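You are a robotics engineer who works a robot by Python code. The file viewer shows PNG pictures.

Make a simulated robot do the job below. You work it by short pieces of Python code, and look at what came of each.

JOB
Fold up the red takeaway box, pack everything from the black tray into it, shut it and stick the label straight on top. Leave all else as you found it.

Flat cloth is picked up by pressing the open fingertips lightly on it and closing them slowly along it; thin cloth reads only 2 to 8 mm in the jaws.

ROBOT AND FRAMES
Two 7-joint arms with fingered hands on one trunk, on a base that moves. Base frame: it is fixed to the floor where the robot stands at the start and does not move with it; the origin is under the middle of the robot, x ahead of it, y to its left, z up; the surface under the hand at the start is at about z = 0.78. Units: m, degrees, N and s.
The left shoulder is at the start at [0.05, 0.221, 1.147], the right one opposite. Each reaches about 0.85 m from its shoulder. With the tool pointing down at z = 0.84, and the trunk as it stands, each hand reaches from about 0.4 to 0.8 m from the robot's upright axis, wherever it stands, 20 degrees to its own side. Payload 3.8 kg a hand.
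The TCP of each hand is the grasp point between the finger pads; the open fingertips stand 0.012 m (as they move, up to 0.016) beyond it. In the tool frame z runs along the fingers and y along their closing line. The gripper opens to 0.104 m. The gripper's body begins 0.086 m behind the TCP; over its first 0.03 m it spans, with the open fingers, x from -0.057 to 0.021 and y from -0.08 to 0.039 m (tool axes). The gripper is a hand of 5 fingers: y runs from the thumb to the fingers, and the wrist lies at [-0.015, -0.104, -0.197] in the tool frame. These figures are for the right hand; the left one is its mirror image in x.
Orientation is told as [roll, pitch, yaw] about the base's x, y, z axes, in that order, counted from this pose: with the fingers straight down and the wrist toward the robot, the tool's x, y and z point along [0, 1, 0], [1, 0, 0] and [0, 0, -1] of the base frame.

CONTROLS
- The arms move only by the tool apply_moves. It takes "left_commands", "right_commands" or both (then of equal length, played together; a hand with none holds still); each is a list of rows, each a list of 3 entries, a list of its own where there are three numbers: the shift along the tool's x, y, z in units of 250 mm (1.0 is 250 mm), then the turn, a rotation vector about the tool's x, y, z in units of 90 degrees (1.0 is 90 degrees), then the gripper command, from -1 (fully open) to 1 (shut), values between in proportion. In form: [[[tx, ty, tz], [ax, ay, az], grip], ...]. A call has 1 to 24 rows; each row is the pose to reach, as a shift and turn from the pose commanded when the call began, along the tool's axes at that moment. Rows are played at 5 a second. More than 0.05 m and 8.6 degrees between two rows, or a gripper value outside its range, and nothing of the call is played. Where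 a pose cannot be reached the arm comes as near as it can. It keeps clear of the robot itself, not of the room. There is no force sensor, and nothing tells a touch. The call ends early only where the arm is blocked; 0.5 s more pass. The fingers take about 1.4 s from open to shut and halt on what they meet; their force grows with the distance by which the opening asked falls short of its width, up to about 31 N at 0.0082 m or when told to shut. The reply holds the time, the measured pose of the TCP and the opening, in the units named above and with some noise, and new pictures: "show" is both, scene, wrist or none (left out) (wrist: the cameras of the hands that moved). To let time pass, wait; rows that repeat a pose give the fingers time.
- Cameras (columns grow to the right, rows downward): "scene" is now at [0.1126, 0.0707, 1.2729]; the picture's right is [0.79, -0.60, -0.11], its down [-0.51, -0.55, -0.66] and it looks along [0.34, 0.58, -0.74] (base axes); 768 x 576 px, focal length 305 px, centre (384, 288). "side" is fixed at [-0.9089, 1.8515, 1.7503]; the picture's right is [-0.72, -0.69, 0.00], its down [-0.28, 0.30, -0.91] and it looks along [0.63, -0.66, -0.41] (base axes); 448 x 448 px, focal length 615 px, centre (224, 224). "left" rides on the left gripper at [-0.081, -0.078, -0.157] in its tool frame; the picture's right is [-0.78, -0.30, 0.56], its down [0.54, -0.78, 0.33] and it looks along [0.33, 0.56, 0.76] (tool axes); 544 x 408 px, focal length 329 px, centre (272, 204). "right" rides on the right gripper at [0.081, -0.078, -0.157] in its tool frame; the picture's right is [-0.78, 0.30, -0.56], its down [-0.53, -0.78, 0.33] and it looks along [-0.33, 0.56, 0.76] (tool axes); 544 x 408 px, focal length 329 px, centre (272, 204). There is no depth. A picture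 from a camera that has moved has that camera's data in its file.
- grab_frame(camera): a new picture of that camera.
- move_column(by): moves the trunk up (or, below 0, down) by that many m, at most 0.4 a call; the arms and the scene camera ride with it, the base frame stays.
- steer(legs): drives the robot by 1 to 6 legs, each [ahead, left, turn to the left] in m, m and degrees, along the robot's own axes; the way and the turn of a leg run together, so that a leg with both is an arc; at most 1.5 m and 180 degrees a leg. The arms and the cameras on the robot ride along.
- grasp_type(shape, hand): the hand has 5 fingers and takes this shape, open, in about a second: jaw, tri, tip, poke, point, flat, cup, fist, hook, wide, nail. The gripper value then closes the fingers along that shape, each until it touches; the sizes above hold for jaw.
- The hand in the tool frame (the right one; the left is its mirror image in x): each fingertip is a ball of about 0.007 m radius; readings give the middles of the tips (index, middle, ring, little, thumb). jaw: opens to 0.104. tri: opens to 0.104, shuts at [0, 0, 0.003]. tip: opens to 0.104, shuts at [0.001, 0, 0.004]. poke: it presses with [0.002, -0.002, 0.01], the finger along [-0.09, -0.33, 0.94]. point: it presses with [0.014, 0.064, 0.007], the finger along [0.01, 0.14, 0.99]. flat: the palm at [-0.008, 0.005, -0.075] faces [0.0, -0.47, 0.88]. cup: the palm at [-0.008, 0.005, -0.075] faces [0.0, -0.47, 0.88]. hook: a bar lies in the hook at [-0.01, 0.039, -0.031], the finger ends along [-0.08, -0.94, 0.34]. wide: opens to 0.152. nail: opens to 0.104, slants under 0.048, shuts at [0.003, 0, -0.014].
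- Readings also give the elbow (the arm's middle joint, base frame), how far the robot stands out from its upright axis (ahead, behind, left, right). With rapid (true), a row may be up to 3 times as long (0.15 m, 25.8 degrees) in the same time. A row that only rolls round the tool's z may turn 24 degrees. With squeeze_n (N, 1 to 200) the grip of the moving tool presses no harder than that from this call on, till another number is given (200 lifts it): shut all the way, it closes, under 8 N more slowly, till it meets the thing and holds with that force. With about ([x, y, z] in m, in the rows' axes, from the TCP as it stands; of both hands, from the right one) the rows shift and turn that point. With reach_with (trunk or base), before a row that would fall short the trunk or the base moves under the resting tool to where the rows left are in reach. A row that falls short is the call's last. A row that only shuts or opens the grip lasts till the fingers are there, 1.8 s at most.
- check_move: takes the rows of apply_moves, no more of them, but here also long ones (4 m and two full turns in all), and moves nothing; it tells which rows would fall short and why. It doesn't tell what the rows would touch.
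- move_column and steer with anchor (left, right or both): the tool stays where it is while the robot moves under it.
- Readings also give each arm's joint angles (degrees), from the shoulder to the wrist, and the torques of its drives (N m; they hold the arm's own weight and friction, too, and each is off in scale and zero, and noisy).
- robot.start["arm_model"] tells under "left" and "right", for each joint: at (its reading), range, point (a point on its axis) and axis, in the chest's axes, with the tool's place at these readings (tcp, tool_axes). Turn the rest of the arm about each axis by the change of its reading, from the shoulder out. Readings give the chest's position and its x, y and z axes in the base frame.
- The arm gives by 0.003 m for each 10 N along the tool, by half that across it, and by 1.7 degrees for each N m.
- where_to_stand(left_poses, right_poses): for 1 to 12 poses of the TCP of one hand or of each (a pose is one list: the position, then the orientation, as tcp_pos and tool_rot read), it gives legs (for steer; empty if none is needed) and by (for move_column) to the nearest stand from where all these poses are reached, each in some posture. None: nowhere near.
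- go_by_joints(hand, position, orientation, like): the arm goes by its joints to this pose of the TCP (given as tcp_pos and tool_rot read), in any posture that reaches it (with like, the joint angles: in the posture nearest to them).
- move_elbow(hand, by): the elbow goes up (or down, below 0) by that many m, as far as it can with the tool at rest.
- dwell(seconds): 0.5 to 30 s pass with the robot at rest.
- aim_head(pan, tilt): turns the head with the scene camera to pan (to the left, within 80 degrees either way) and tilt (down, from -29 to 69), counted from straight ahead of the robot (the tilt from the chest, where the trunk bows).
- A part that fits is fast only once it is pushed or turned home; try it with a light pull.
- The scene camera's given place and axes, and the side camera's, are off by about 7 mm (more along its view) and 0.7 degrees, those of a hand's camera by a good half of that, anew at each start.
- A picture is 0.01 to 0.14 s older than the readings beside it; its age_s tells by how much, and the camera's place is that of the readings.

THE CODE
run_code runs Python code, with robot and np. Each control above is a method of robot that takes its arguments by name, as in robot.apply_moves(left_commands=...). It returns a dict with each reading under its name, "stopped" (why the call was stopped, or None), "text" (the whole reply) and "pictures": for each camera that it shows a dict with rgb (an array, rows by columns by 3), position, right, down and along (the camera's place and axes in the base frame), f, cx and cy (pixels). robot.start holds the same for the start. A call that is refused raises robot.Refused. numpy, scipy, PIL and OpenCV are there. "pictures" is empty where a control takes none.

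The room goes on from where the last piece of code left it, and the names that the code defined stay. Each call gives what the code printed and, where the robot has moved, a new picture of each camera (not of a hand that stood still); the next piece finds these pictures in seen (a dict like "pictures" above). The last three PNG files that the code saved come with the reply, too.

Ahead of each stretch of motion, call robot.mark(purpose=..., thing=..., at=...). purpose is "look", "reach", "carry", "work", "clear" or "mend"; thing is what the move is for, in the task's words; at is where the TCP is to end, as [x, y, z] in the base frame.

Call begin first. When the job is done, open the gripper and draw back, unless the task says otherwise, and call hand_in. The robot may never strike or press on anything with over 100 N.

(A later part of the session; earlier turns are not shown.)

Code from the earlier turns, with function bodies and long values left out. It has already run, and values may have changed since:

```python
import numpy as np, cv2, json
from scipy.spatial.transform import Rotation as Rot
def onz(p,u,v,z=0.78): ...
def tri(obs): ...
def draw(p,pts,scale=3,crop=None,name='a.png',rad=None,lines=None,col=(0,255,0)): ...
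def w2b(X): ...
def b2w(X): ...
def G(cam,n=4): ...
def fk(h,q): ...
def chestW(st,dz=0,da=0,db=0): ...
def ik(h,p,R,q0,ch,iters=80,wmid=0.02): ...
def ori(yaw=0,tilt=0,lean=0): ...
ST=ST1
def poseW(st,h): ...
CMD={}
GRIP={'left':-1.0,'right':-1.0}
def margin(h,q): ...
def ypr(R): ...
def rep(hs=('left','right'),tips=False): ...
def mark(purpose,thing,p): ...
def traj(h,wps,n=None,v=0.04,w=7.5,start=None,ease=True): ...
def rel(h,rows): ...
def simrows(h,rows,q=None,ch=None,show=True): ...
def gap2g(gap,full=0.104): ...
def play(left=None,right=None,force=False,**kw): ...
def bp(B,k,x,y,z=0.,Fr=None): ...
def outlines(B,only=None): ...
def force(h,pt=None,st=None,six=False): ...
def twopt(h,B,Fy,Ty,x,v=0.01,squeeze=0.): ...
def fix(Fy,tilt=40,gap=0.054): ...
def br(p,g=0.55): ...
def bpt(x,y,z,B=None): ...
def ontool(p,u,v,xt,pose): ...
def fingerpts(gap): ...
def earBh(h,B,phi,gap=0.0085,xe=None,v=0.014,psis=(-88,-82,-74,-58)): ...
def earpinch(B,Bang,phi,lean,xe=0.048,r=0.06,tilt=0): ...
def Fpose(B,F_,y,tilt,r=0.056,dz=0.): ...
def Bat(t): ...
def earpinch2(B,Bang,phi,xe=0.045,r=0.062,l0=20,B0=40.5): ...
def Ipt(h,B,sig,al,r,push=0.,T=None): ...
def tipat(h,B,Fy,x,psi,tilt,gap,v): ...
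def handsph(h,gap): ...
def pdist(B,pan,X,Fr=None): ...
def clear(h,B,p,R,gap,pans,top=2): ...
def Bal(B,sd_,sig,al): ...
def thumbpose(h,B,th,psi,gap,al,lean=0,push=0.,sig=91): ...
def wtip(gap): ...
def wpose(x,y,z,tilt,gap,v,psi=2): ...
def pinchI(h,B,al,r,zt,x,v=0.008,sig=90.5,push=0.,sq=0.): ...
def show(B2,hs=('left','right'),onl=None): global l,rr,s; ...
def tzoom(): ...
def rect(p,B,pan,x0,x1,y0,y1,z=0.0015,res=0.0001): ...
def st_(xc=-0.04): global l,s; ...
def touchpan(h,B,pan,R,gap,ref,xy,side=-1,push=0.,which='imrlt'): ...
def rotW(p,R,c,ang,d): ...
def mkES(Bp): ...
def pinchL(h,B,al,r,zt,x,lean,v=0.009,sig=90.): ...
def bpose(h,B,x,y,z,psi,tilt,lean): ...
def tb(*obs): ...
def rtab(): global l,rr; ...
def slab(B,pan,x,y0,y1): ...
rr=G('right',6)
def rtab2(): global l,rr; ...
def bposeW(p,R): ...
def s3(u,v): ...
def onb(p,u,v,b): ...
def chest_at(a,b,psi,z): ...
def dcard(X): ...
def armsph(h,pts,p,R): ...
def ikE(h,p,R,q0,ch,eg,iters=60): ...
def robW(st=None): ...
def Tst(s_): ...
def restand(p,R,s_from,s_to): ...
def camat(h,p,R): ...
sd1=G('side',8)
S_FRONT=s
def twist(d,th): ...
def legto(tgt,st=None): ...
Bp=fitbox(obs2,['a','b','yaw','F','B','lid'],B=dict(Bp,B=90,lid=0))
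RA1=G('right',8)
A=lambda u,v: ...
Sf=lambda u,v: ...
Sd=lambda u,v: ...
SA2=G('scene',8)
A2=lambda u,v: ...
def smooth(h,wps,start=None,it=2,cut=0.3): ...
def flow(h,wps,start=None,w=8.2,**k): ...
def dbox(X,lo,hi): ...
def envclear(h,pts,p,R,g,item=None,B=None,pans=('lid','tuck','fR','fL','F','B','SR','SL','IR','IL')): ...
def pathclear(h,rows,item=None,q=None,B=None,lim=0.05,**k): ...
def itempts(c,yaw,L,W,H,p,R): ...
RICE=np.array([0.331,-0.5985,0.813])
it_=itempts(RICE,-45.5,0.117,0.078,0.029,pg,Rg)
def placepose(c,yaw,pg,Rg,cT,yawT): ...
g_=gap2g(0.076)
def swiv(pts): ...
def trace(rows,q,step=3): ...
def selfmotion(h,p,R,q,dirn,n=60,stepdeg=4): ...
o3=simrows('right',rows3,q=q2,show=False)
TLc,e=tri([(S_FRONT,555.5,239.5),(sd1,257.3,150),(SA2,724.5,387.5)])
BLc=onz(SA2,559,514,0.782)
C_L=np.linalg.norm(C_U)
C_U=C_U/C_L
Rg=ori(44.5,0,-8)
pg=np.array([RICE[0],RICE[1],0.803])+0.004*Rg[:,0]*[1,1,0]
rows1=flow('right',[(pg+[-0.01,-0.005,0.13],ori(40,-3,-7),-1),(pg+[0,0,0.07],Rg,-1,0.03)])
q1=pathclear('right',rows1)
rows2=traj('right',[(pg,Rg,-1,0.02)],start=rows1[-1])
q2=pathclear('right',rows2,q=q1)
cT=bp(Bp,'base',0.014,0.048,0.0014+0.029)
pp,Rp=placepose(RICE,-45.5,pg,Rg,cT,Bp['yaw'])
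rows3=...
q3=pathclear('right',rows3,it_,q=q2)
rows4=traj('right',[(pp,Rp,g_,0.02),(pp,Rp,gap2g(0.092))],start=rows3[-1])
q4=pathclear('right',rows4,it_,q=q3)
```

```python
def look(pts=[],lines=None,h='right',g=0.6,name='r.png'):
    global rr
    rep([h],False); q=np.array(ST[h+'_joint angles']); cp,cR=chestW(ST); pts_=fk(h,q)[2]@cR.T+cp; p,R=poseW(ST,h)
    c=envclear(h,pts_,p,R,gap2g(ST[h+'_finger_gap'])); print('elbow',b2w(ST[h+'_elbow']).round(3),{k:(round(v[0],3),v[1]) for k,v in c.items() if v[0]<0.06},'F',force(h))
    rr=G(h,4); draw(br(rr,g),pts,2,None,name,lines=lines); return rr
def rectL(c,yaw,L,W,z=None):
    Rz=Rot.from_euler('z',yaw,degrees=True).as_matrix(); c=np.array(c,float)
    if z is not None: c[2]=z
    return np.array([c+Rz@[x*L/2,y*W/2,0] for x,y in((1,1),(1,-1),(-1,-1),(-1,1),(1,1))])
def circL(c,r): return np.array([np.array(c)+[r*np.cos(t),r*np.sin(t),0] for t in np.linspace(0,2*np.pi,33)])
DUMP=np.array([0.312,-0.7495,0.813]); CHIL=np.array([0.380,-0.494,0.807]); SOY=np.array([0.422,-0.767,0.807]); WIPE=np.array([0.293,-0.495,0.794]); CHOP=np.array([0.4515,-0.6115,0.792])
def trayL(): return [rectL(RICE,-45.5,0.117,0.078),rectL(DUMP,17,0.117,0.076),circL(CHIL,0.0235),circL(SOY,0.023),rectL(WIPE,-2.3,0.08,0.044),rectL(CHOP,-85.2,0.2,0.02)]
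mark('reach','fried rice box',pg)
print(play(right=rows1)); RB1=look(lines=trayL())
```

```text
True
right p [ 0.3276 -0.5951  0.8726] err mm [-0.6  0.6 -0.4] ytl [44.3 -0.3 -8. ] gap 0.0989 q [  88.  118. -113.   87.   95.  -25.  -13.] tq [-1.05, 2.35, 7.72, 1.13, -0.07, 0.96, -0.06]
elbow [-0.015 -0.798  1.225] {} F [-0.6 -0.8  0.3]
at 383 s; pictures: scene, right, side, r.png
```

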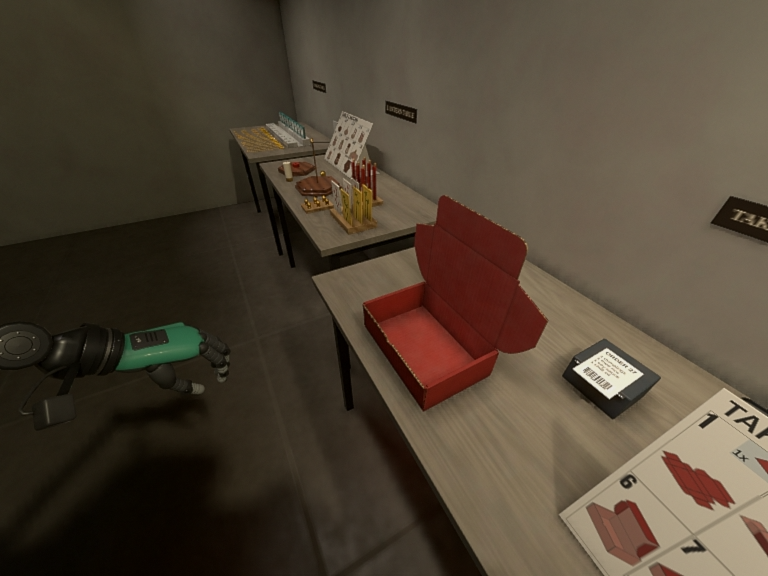

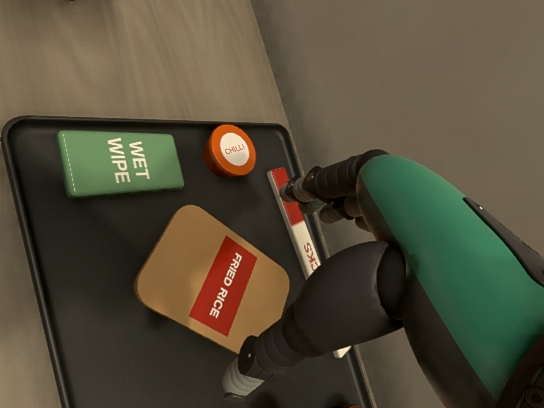

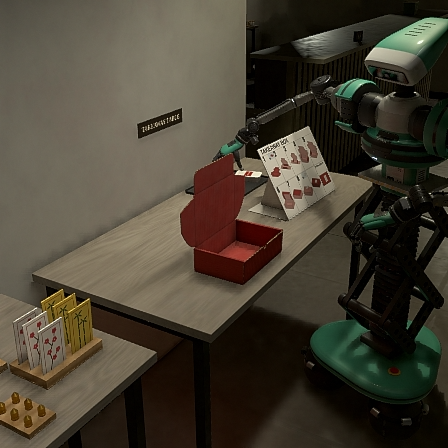

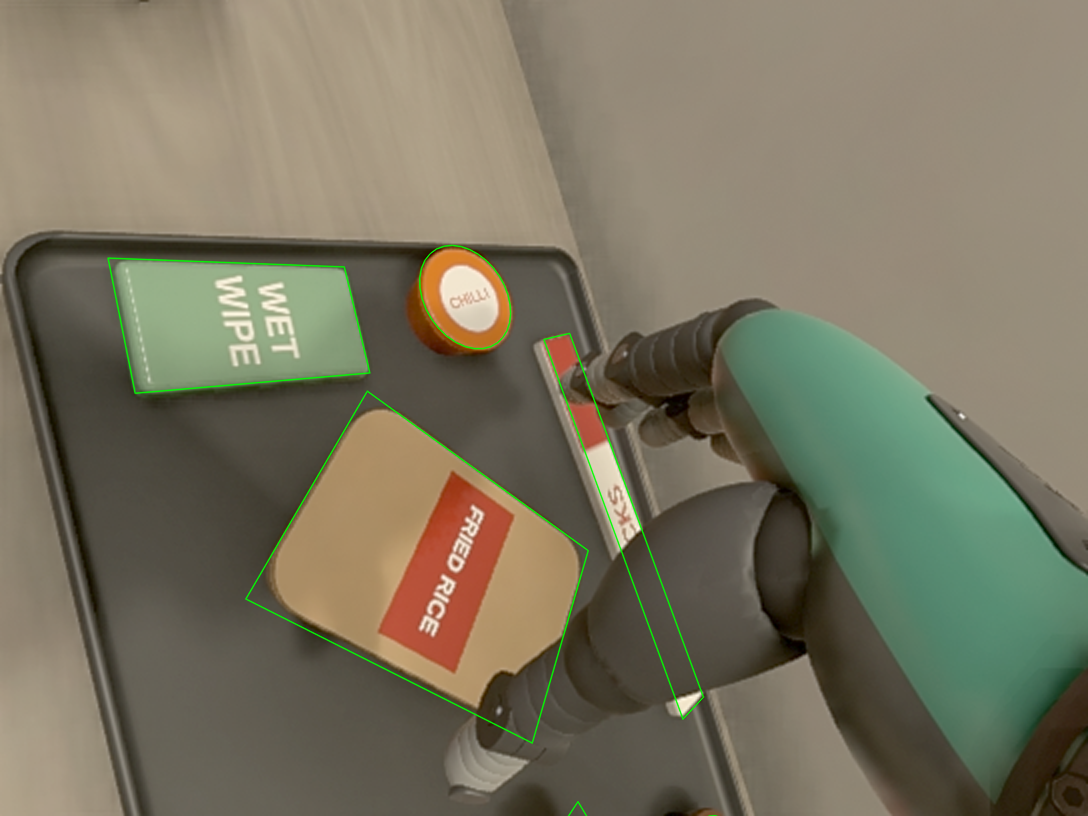

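```python
RB1=rr
rows2=traj('right',[(pg,Rg,-1,0.02)]); rows2+=[(pg,Rg,gap2g(0.055))]
print(play(right=rows2,squeeze_n=15)); look(lines=trayL()); print(ST['right_fingertips'])
```

```text
True
right p [ 0.3262 -0.5961  0.8042] err mm [-2.  -0.4  1.2] ytl [44.2 -0.3 -8. ] gap 0.0788 q [  94.  111. -129.   80.  102.  -14.  -18.] tq [0.17, 0.51, 6.79, 0.58, 0.04, 0.92, -0.13]
elbow [ 0.005 -0.77   1.201] {'card': (0.036, 'arm12')} F [-0.6 -1.   0.7]
[[0.0064, 0.0401, 0.0049], [-0.0114, 0.0407, 0.0035], [-0.0289, 0.0424, 0.0002], [-0.0418, 0.0393, -0.0117], [0.0003, -0.0426, 0.005]]
at 386 s; pictures: scene, right, side, r.png
```

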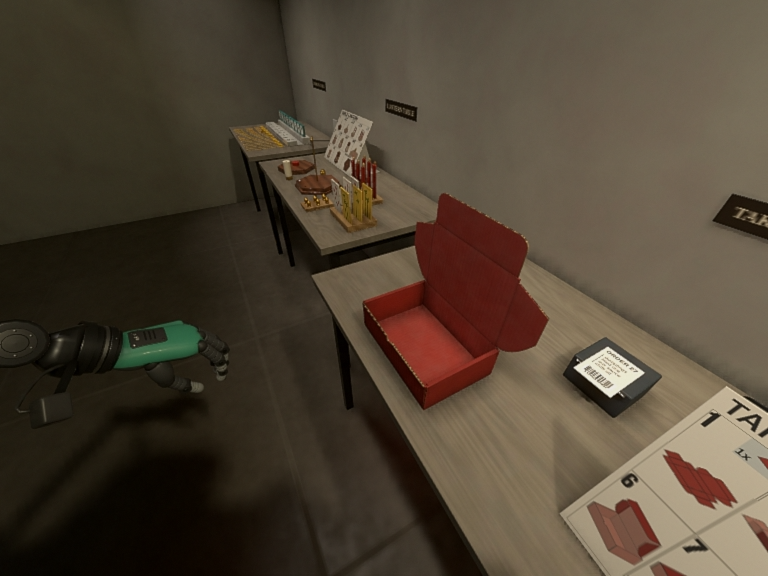

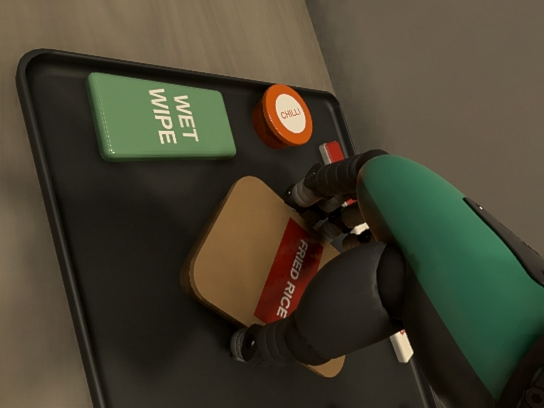

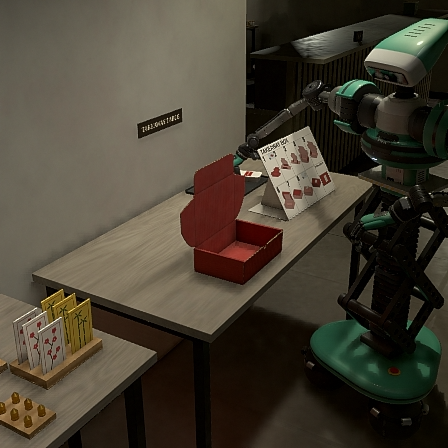

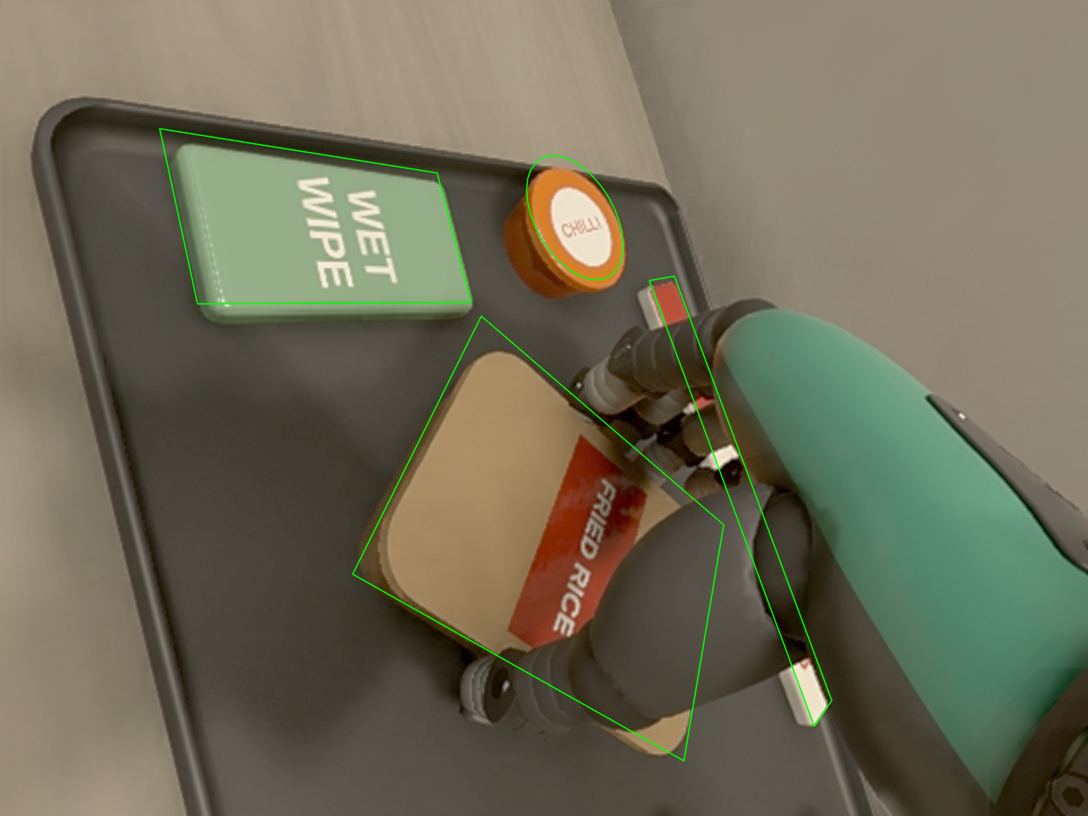

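```python
RB2=rr
g_=GRIP['right']
rows3=flow('right',[(pg+[0,0,0.08],Rg,g_,0.03),((0.27,-0.50,1.03),ori(50,0,-8)),((0.15,-0.34,1.13),ori(62,0,-8)),((-0.05,-0.27,1.13),ori(80,0,-8)),((-0.08,-0.05,1.05),Rp),(pp+[-0.012,-0.005,0.11],Rp)])
q3=pathclear('right',rows3,it_)
mark('carry','fried rice box',pp)
print(play(right=rows3)); look(lines=outlines(Bp,['base','F','B','TL','TR']))
s=G('scene',3); draw(br(s,0.65),[],3,(300,170,620,450),'s.png',lines=outlines(Bp,['F','B','TL','TR','lid']))
```

```text
right 24 rows worst [0.   0.01] margin 10 q [ 70.  32. -71.  75.  50. -57.  19.] elbow [-0.   -0.41  1.12]
   wrist 0.30..0.53 max dq 11 {'card': (0.044, 'arm12', 0), 'lid': (0.028, 'item', 23), 'tuck': (0.032, 'item', 16), 'F': (0.049, 'item', 23), 'B': (0.039, 'item', 23)}
True
right p [-0.0555  0.0133  0.9139] err mm [-3.5 -0.9  2. ] ytl [90.4 -0.  -8. ] gap 0.0768 q [ 73.  33. -76.  75.  52. -55.  21.] tq [15.03, 2.01, 8.06, 4.16, -0.43, 0.92, -0.09]
elbow [ 0.002 -0.413  1.136] {'lid': (0.047, 'l0'), 'tuck': (0.057, 'arm18'), 'fL': (0.054, 'l2'), 'SL': (0.059, 'i0'), 'IL': (0.054, 'i0')} F [ 0.3 -1.  -0.8]
at 391 s; pictures: scene, right, side, r.png, s.png
```

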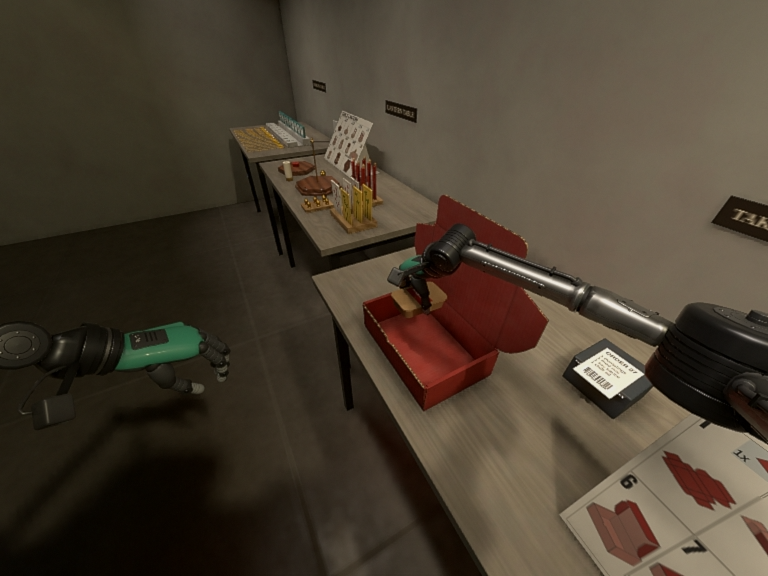

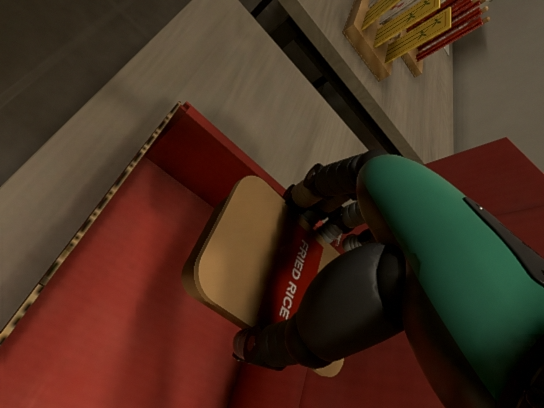

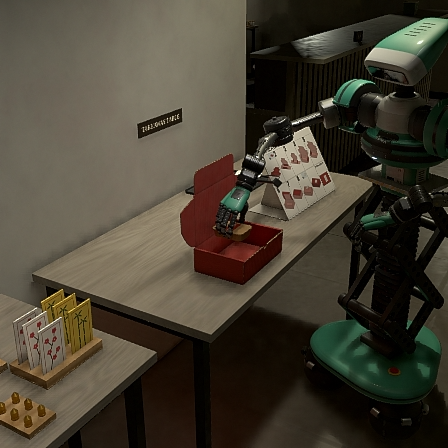

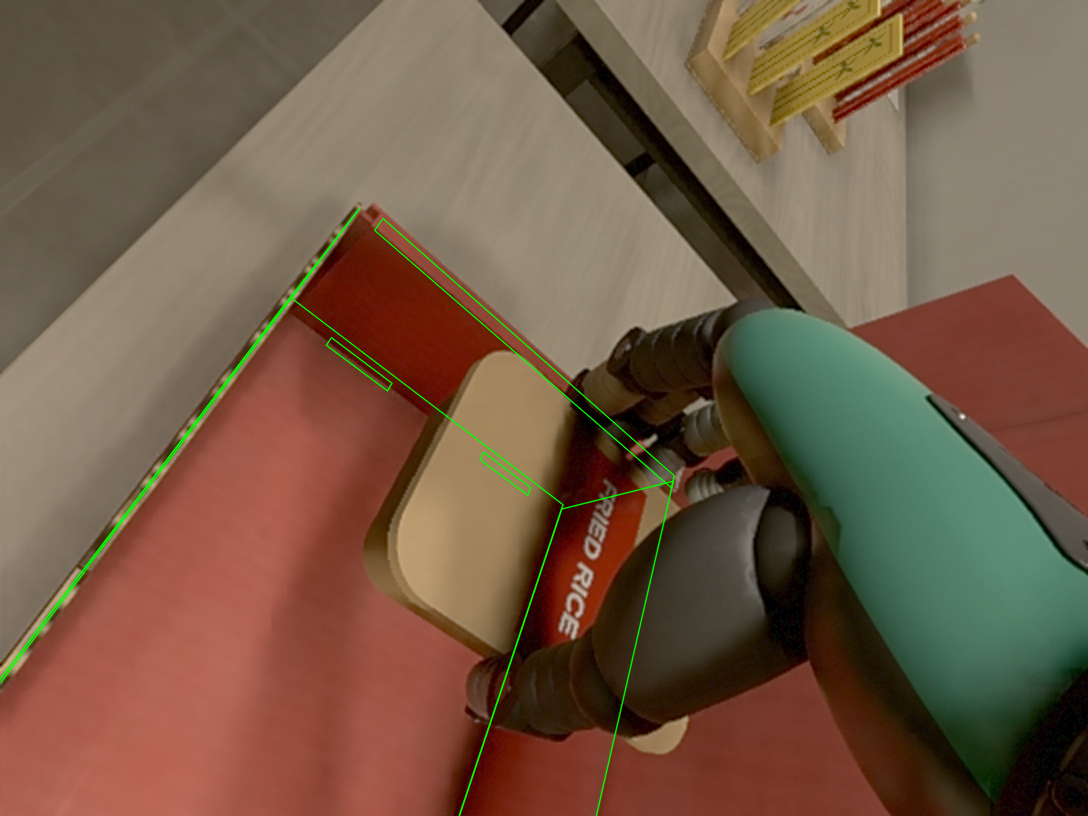

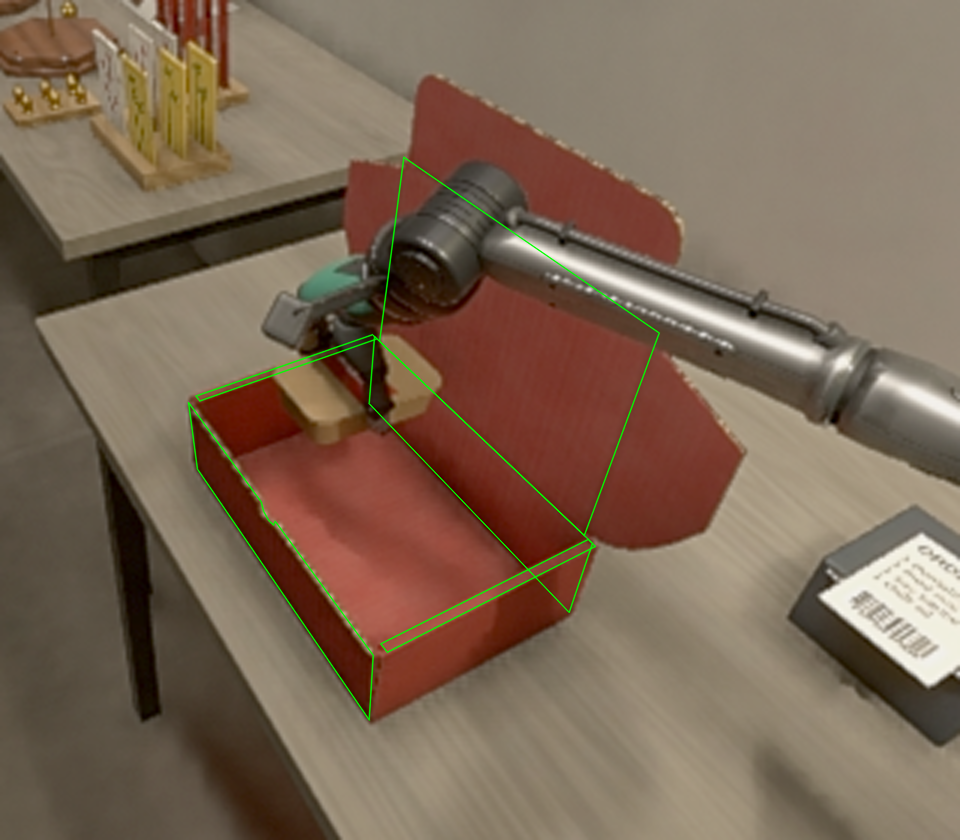

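```python
rows4=traj('right',[(pp+[0,0,0.02],Rp,g_,0.03),(pp,Rp,g_,0.01)]); rows4+=[(pp,Rp,gap2g(0.092))]
print(play(right=rows4)); look(lines=outlines(Bp,['base','F','B','TL','TR']))
RgD=ori(-73,0,-3); pgD=np.array([DUMP[0],DUMP[1],0.804])+0.004*RgD[:,0]*[1,1,0]
g0=gap2g(0.092)
rowsA=flow('right',[(pp+[-0.008,-0.005,0.12],Rp,g0,0.035),((-0.08,-0.08,1.05),ori(80,0,-8)),((-0.03,-0.27,1.12),ori(45,0,-5)),((0.18,-0.38,1.12),ori(5,0,0)),((0.29,-0.62,1.04),ori(-45,0,0)),(pgD+[0,0,0.13],RgD),(pgD+[0,0,0.07],RgD,g0,0.03)])
qa=pathclear('right',rowsA); rowsB=traj('right',[(pgD,RgD,g0,0.02)],start=rowsA[-1]); qb=pathclear('right',rowsB,q=qa)
trace(rowsA+rowsB,None,4)
```

```text
True
right p [-0.0412  0.0206  0.8036] err mm [-1.2  1.4  1.7] ytl [90.2  0.2 -8.1] gap 0.0908 q [ 65.  26. -78.  58.  50. -41.  17.] tq [14.45, 1.45, 6.24, 4.04, -0.24, 0.74, -0.11]
elbow [-0.031 -0.402  1.096] {'lid': (0.033, 'l4'), 'tuck': (0.056, 'arm17'), 'fR': (0.052, 'arm13'), 'fL': (0.038, 'l2'), 'F': (0.052, 'arm19'), 'B': (0.033, 'l2'), 'SL': (0.016, 'r2'), 'IL': (0.009, 'r2')} F [ 0.3 -0.6  0.6]
right 29 rows worst [0.    0.006] margin 10 q [ 50. 107. -92.  76.  78. -67. 118.] elbow [ 0.03 -0.74  1.26]
   wrist 0.30..0.57 max dq 9 {'lid': (0.032, 'l2', 0), 'tuck': (0.027, 'l1', 8), 'fL': (0.037, 'l2', 0), 'B': (0.032, 'l1', 0), 'SL': (0.018, 'r2', 0), 'IL': (0.011, 'r2', 0)}
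right 5 rows worst [0.    0.003] margin 41 q [ 39.  97. -92.  67.  83. -58. 121.] elbow [ 0.05 -0.71  1.23]
   wrist 0.53..0.55 max dq 3 {}
0 [ 66.  27. -77.  61.  50. -43.  17.] [-0.02 -0.4   1.1 ] sw 103 w 0.57
4 [ 74.  40. -71.  91.  50. -68.  30.] [ 0.03 -0.44  1.15] sw 105 w 0.48
8 [ 83.  61. -68. 124.  57. -92.  59.] [ 0.07 -0.53  1.2 ] sw 100 w 0.34
12 [  90.   88.  -66.  134.   65. -100.   75.] [ 0.06 -0.67  1.23] sw 96 w 0.30
16 [ 80. 107. -64. 124.  63. -95.  83.] [ 0.02 -0.75  1.25] sw 91 w 0.34
20 [ 67. 121. -69. 112.  65. -87.  98.] [-0.02 -0.79  1.29] sw 77 w 0.40
24 [ 58. 118. -83.  91.  71. -78. 112.] [-0.   -0.77  1.29] sw 61 w 0.48
28 [ 50. 107. -92.  76.  78. -67. 118.] [ 0.03 -0.74  1.26] sw 47 w 0.53
32 [ 41.  99. -93.  69.  82. -59. 121.] [ 0.05 -0.71  1.23] sw 38 w 0.55
33 [ 39.  97. -92.  67.  83. -58. 121.] [ 0.05 -0.71  1.23] sw 36 w 0.55
at 394 s; pictures: scene, right, side, r.png
```

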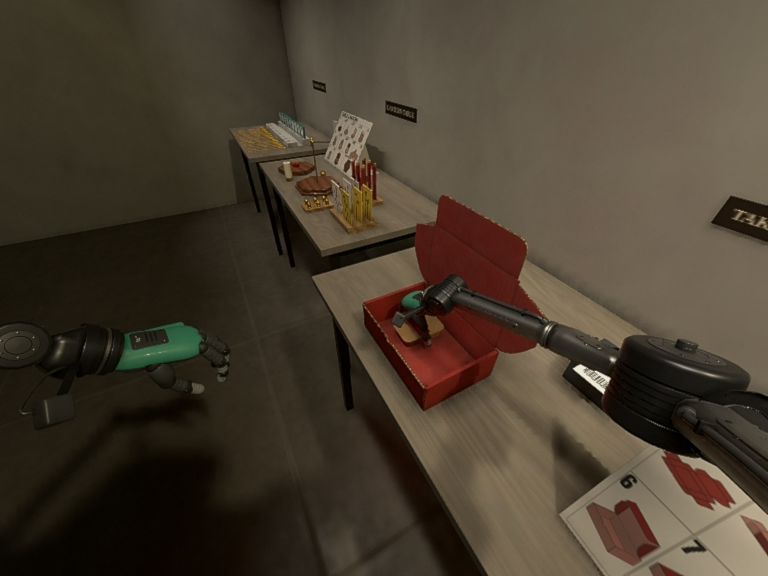

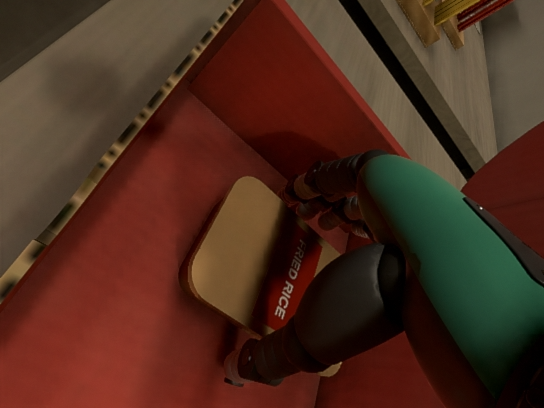

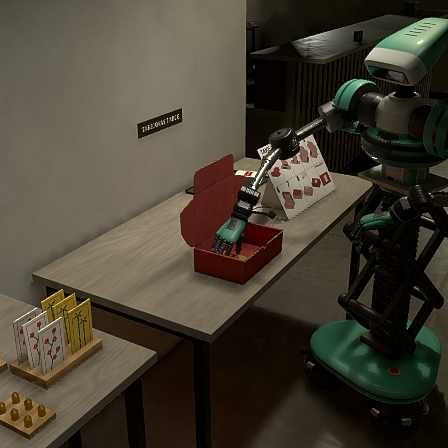

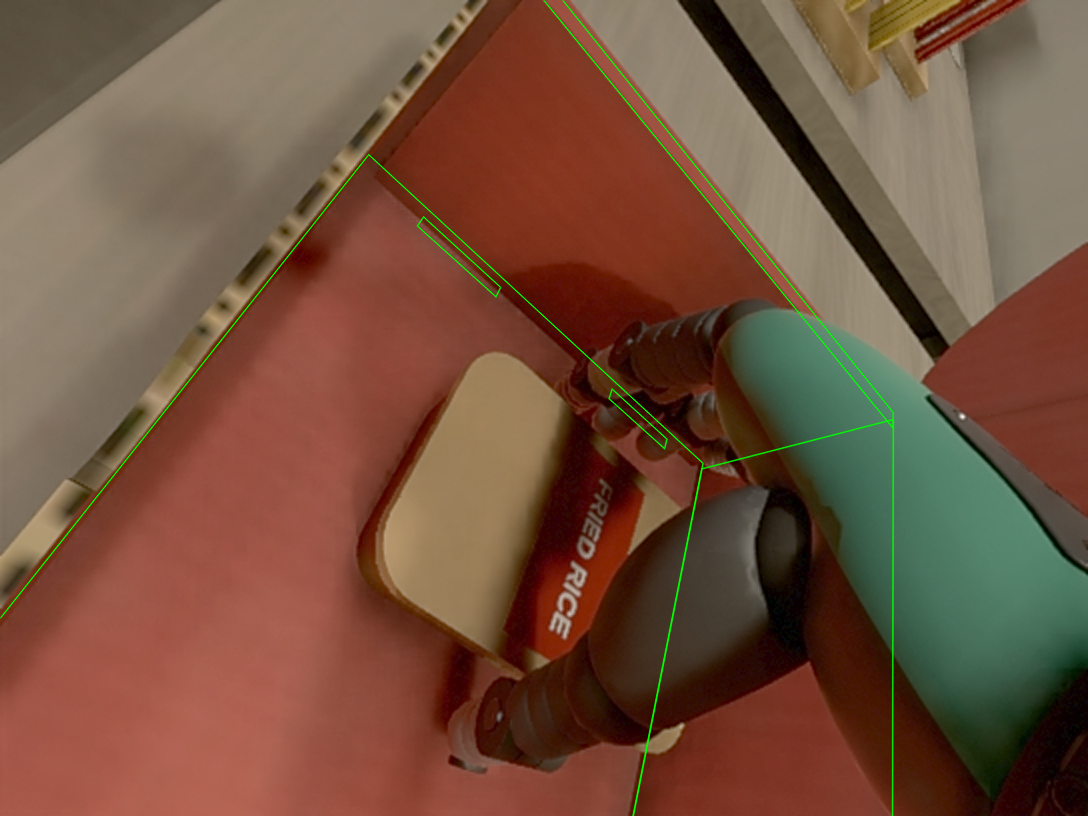

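```python
def go_back(rowsA,thing,at,n1=None):
    n1=max(len(rowsA)-24,0) if n1 is None else n1
    ok=True
    if n1:
        mark('clear','red takeaway box',rowsA[n1-1][0]); ok=play(right=rowsA[:n1])
    if ok:
        mark('reach',thing,at); ok=play(right=rowsA[n1:])
    return ok
print(go_back(rowsA,'dumplings box',pgD)); RD1=look(lines=trayL()[1:])
s=G('scene',3); draw(br(s,0.65),[],5,(350,250,550,420),'s.png')
```

```text
True
right p [ 0.3134 -0.7497  0.876 ] err mm [-2.4 -1.4  2. ] ytl [-73.   -0.4  -3.1] gap 0.0904 q [  77.  110. -107.   77.   68.  -74.  116.] tq [-1.05, 7.39, 6.04, 0.21, -0.69, -0.2, -0.11]
elbow [ 0.015 -0.765  1.236] {} F [-0.8 -0.2 -0. ]
at 401 s; pictures: scene, right, side, r.png, s.png
```

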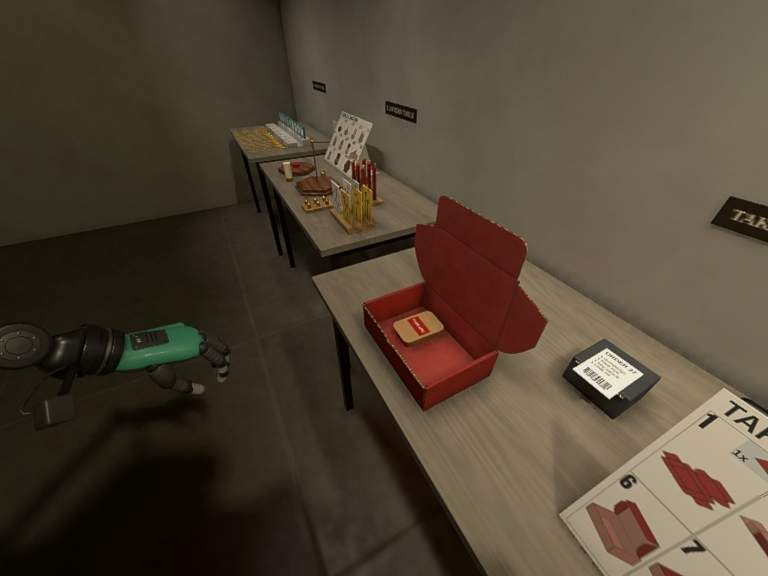

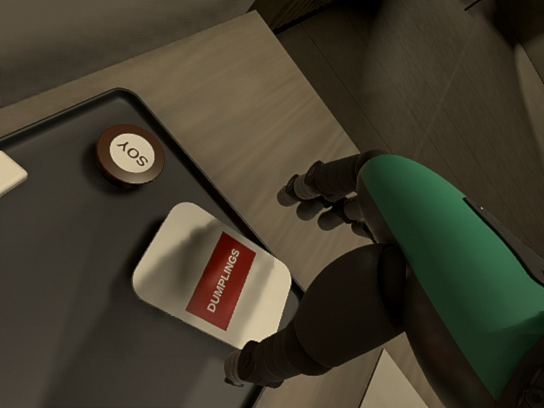

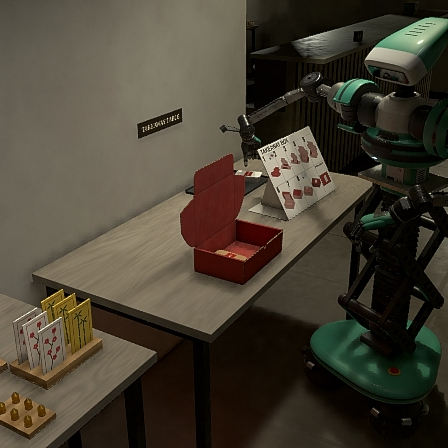

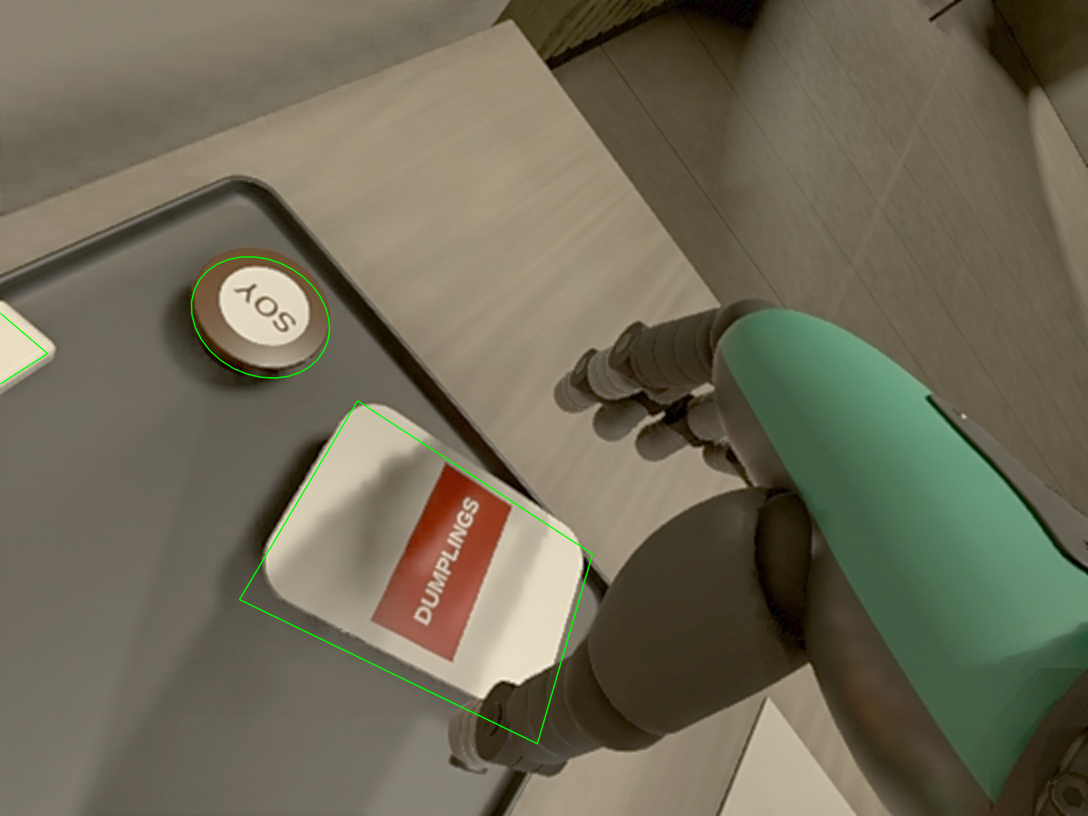

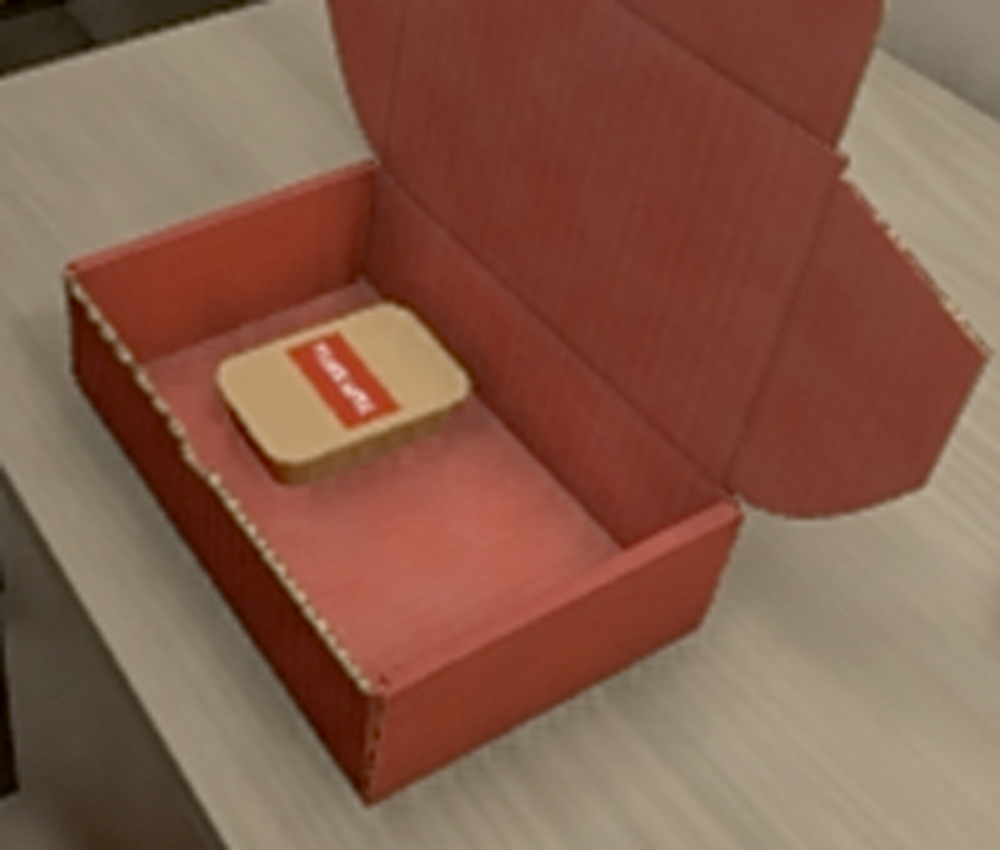

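```python
D1=lambda u,v:(RD1,u/2,v/2); B1_=lambda u,v:(RB1,u/2,v/2); B2_=lambda u,v:(RB2,u/2,v/2)
Xs=[]
for o in ([D1(371,620),A2(918,777)],[D1(446,463),A2(1053,792)],[D1(511,506),A2(1050,871)],[D1(453,661),A2(911,858)]):
    X,e=tri(o); Xs.append(X); print(X.round(4),np.abs(e).max())
Xs=np.array(Xs); print(Xs.mean(0).round(4),np.degrees(np.arctan2(*((Xs[1]+Xs[2]-Xs[0]-Xs[3])[[1,0]]))))
print('soy',tri([D1(264,306),A(1090,610)]))
print('chil',tri([B1_(469,299),B2_(581,227),A2(431,370)]))
print('c1',tri([B1_(569,335),B2_(680,282),A2(554,254)]),'c2',tri([B1_(547,341),B2_(655,287),A2(541,295)]))
print('rimBR',tri([D1(245,181),A(1168,565)]),'rimFL',tri([B1_(22,248),B2_(55,113),A2(135,735)]))
print('wipe',tri([B1_(343,268),B2_(437,182),A2(311,471)]),tri([B1_(366,371),B2_(470,305),A2(436,533)]))
DUMP=Xs.mean(0); pgD=np.array([DUMP[0],DUMP[1],0.8025])+0.004*RgD[:,0]*[1,1,0]
rowsB=traj('right',[(pgD,RgD,g0,0.02)]); qb=pathclear('right',rowsB,lim=0.08)
```

```text
[ 0.3206 -0.7198  0.8057] 1.7
[ 0.339  -0.7794  0.8079] 2.4
[ 0.3075 -0.7888  0.8085] 1.9
[ 0.2892 -0.7282  0.8091] 2.2
[ 0.3141 -0.754   0.8078] -73.00582426493368
soy (array([ 0.4261, -0.7714,  0.8012]), [array([-1.3,  1. ]), array([0.6, 0.2])])
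chil (array([ 0.382 , -0.4948,  0.805 ]), [array([-0. ,  0.5]), array([-1.4, -2.3]), array([1.2, 0.1])])
c1 (array([ 0.4492, -0.5127,  0.7952]), [array([ 0.4, -0. ]), array([-1.8, -2.4]), array([1.6, 0.5])]) c2 (array([ 0.4322, -0.5146,  0.7942]), [array([-0.2,  0.4]), array([-0.9, -2.1]), array([1.2, 0.2])])
rimBR (array([ 0.4723, -0.8073,  0.7882]), [array([-2.1,  2.5]), array([1.3, 0.1])]) rimFL (array([ 0.2326, -0.4688,  0.7929]), [array([-0.9,  1.4]), array([-4.3, -3.2]), array([ 1. , -1.2])])
wipe (array([ 0.3337, -0.4754,  0.7925]), [array([-0.1,  1.2]), array([-1.1, -2.2]), array([ 0.6, -0.2])]) (array([ 0.3311, -0.5187,  0.7941]), [array([0.9, 1.3]), array([-0.7, -1.2]), array([-0.3,  0. ])])
right 5 rows worst [0.    0.003] margin 39 q [  53.   97. -105.   66.   81.  -58.  120.] elbow [ 0.05 -0.71  1.22]
   wrist 0.53..0.55 max dq 5 {'card': (0.069, 'arm11', 4)}
at 401 s; pictures: none, as the robot has not moved
```

```python
c_=np.mean([onz(*D1(*uv),0.810) for uv in ((371,620),(446,463),(511,506),(453,661))],axis=0); print(c_)
DUMP=c_; pgD=np.array([DUMP[0],DUMP[1],0.8028])+0.004*RgD[:,0]*[1,1,0]+[0.0015,0.001,0]
rowsB=traj('right',[(pgD,RgD,gap2g(0.089),0.02)]); rowsB+=[(pgD,RgD,gap2g(0.055))]
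print(play(right=rowsB,squeeze_n=15)); RD2=look(lines=[rectL(DUMP,17,0.114,0.075)]); print(ST['right_fingertips'])
```

```text
[ 0.3145 -0.7552  0.81  ]
True
right p [ 0.3179 -0.7523  0.8047] err mm [-1.9  0.7  1.9] ytl [-73.1  -0.3  -3. ] gap 0.0678 q [  76.  100. -121.   67.   76.  -62.  119.] tq [0.44, 6.57, 4.08, -1.38, -0.53, -0.28, -0.16]
elbow [ 0.04  -0.727  1.213] {} F [-0.5 -0.1  0.8]
[[0.0051, 0.0415, 0.0042], [-0.0107, 0.0421, 0.0041], [-0.0274, 0.0425, 0.0001], [-0.0418, 0.0367, -0.0114], [0.0009, -0.0401, 0.0037]]
at 404 s; pictures: scene, right, side, r.png
```

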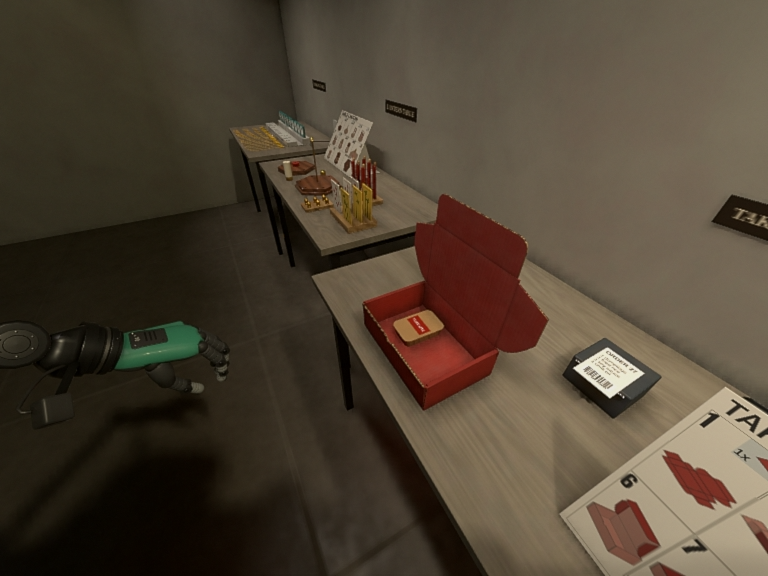

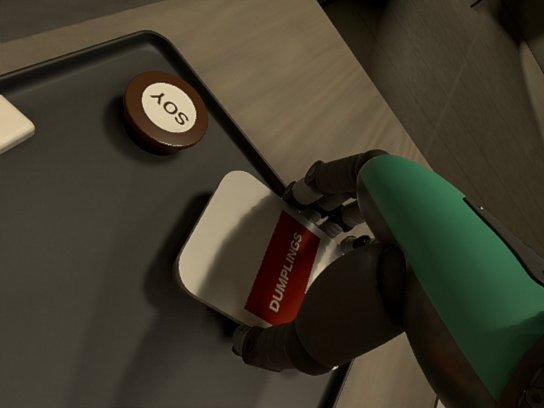

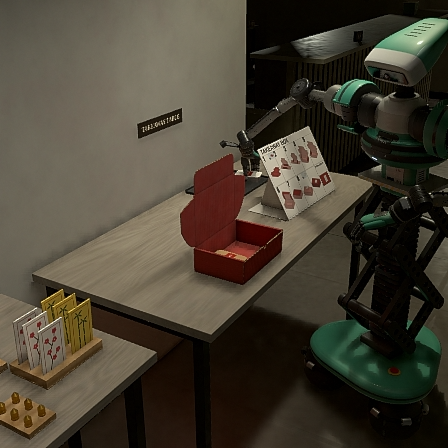

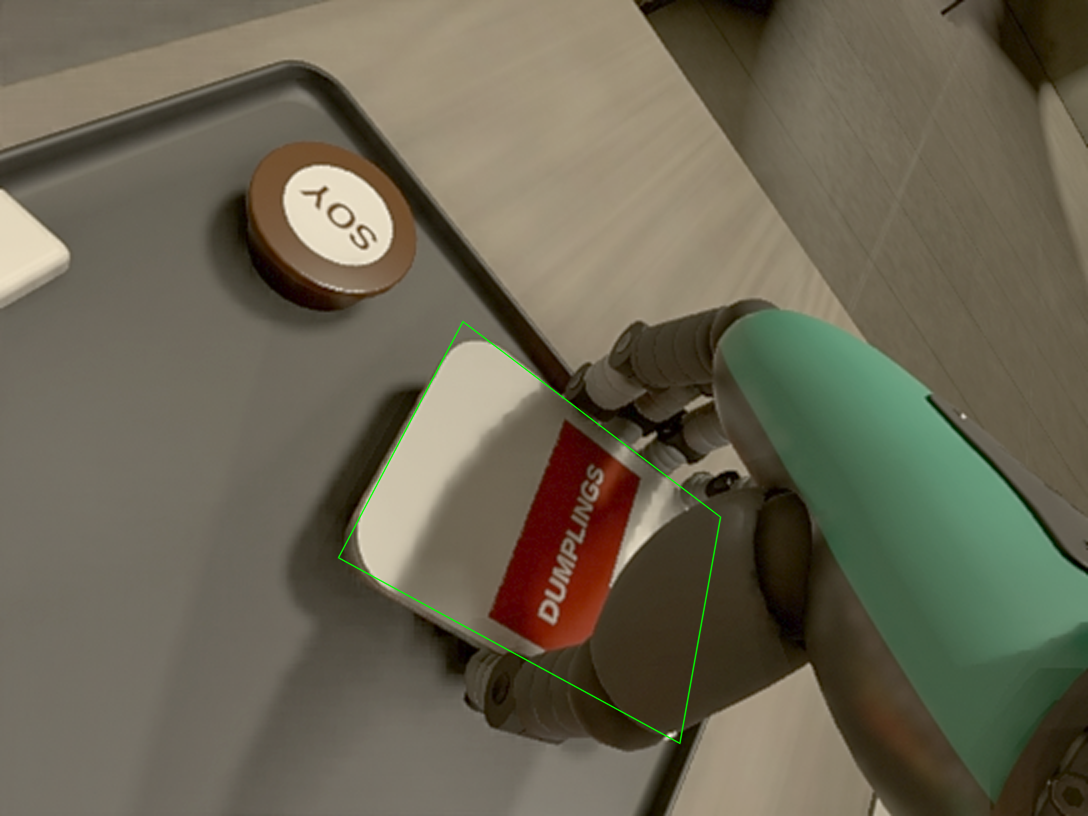

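```python
g_=GRIP['right']; pgD,RgD=CMD['right']
cD=pgD-0.004*RgD[:,0]*[1,1,0]; cD[2]=0.810
itD=itempts(cD,17,0.116,0.076,0.028,pgD,RgD)
cT=bp(Bp,'base',0.014,-0.053,0.0014+0.0265); ppD,RpD=placepose(cD,17,pgD,RgD,cT,Bp['yaw']+180); print(ppD,ypr(RpD))
rows3=flow('right',[(pgD+[0,0,0.09],RgD,g_,0.03),((0.29,-0.60,1.04),ori(-40,0,-3)),((0.17,-0.37,1.135),ori(10,0,-3)),((-0.05,-0.28,1.13),ori(55,0,-3)),((-0.08,-0.11,1.04),ori(85,0,-3)),(ppD+[-0.012,0,0.11],RpD)])
q3=pathclear('right',rows3,itD)
rows4=traj('right',[(ppD+[0,0,0.02],RpD,g_,0.03),(ppD,RpD,g_,0.01)],start=rows3[-1]); rows4+=[(ppD,RpD,gap2g(0.086))]; q4=pathclear('right',rows4,itD,q=q3)
```

```text
[-0.0396 -0.0817  0.8022] [90.2 -0.  -3. ]
right 27 rows worst [0.    0.014] margin 7 q [ 57.  49. -61.  99.  51. -59.  23.] elbow [ 0.04 -0.5   1.1 ]
   wrist 0.28..0.55 max dq 14 {'card': (0.01, 'arm7', 26), 'lid': (0.028, 'item', 26), 'tuck': (0.039, 'item', 21), 'fR': (0.041, 'item', 21), 'F': (0.049, 'item', 26), 'B': (0.039, 'item', 26), 'IR': (0.047, 'item', 26)}
right 8 rows worst [0. 0.] margin 46 q [ 48.  44. -63.  87.  44. -46.  20.] elbow [ 0.02 -0.5   1.07]
   wrist 0.45..0.49 max dq 3 {'card': (0.004, 'arm7', 2), 'lid': (0.021, 'item', 2), 'tuck': (0.037, 'arm18', 1), 'fR': (0.027, 'arm17', 7), 'F': (0.044, 'item', 0), 'B': (0.017, 'item', 3), 'SR': (0.018, 't2', 7), 'IR': (0.011, 't2', 7)}
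at 404 s; pictures: none, as the robot has not moved
```

```python
sub=rows3[2::2]+rows4[1::2]
c=robot.check_move(right_commands=rel('right',sub)); print(c['text']); print(c.keys())
o3=simrows('right',rows3+rows4,show=False)
for q_,pts in selfmotion('right',ppD,RpD,o3[-1][0],1)[::3]:
    c=envclear('right',pts,ppD,RpD,0); print('  ',q_.round(),pts[3].round(2),'sw %.0f'%swiv(pts),'m',round(margin('right',q_)),'card %.3f'%c['card'][0],'fR %.3f'%c['fR'][0])
```

```text
every row is in reach
right fingertips at the last pose, as now bent (base frame): [[0.358, 0.464, 0.8], [0.374, 0.468, 0.8], [0.39, 0.473, 0.805], [0.404, 0.47, 0.817], [0.381, 0.386, 0.801]]
dict_keys(['stopped', 'text', 'every row is in reach', 'right fingertips at the last pose, as now bent (base frame)', 'pictures'])
   [ 50.  45. -66.  87.  45. -45.  21.] [ 0.02 -0.5   1.07] sw 106 m 57 card 0.006 fR 0.027
   [ 56.  46. -75.  87.  47. -42.  25.] [ 0.03 -0.5   1.09] sw 100 m 57 card 0.008 fR 0.027
   [ 63.  47. -84.  87.  48. -39.  29.] [ 0.04 -0.49  1.11] sw 94 m 57 card 0.016 fR 0.027
   [ 69.  47. -92.  87.  50. -36.  33.] [ 0.04 -0.48  1.13] sw 88 m 55 card 0.027 fR 0.027
   [  75.   47. -101.   87.   51.  -33.   38.] [ 0.04 -0.47  1.14] sw 82 m 46 card 0.041 fR 0.027
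   [  81.   46. -110.   87.   51.  -30.   42.] [ 0.04 -0.46  1.16] sw 76 m 37 card 0.057 fR 0.027
   [  87.   44. -118.   87.   51.  -27.   48.] [ 0.04 -0.45  1.18] sw 70 m 29 card 0.074 fR 0.027
   [  92.   42. -126.   87.   51.  -24.   54.] [ 0.04 -0.44  1.2 ] sw 63 m 21 card 0.092 fR 0.027
   [  97.   39. -133.   87.   49.  -21.   61.] [ 0.03 -0.43  1.21] sw 57 m 14 card 0.110 fR 0.027
   [ 101.   35. -140.   87.   46.  -18.   68.] [ 0.02 -0.42  1.23] sw 51 m 7 card 0.126 fR 0.027
at 404 s; pictures: scene, side
```

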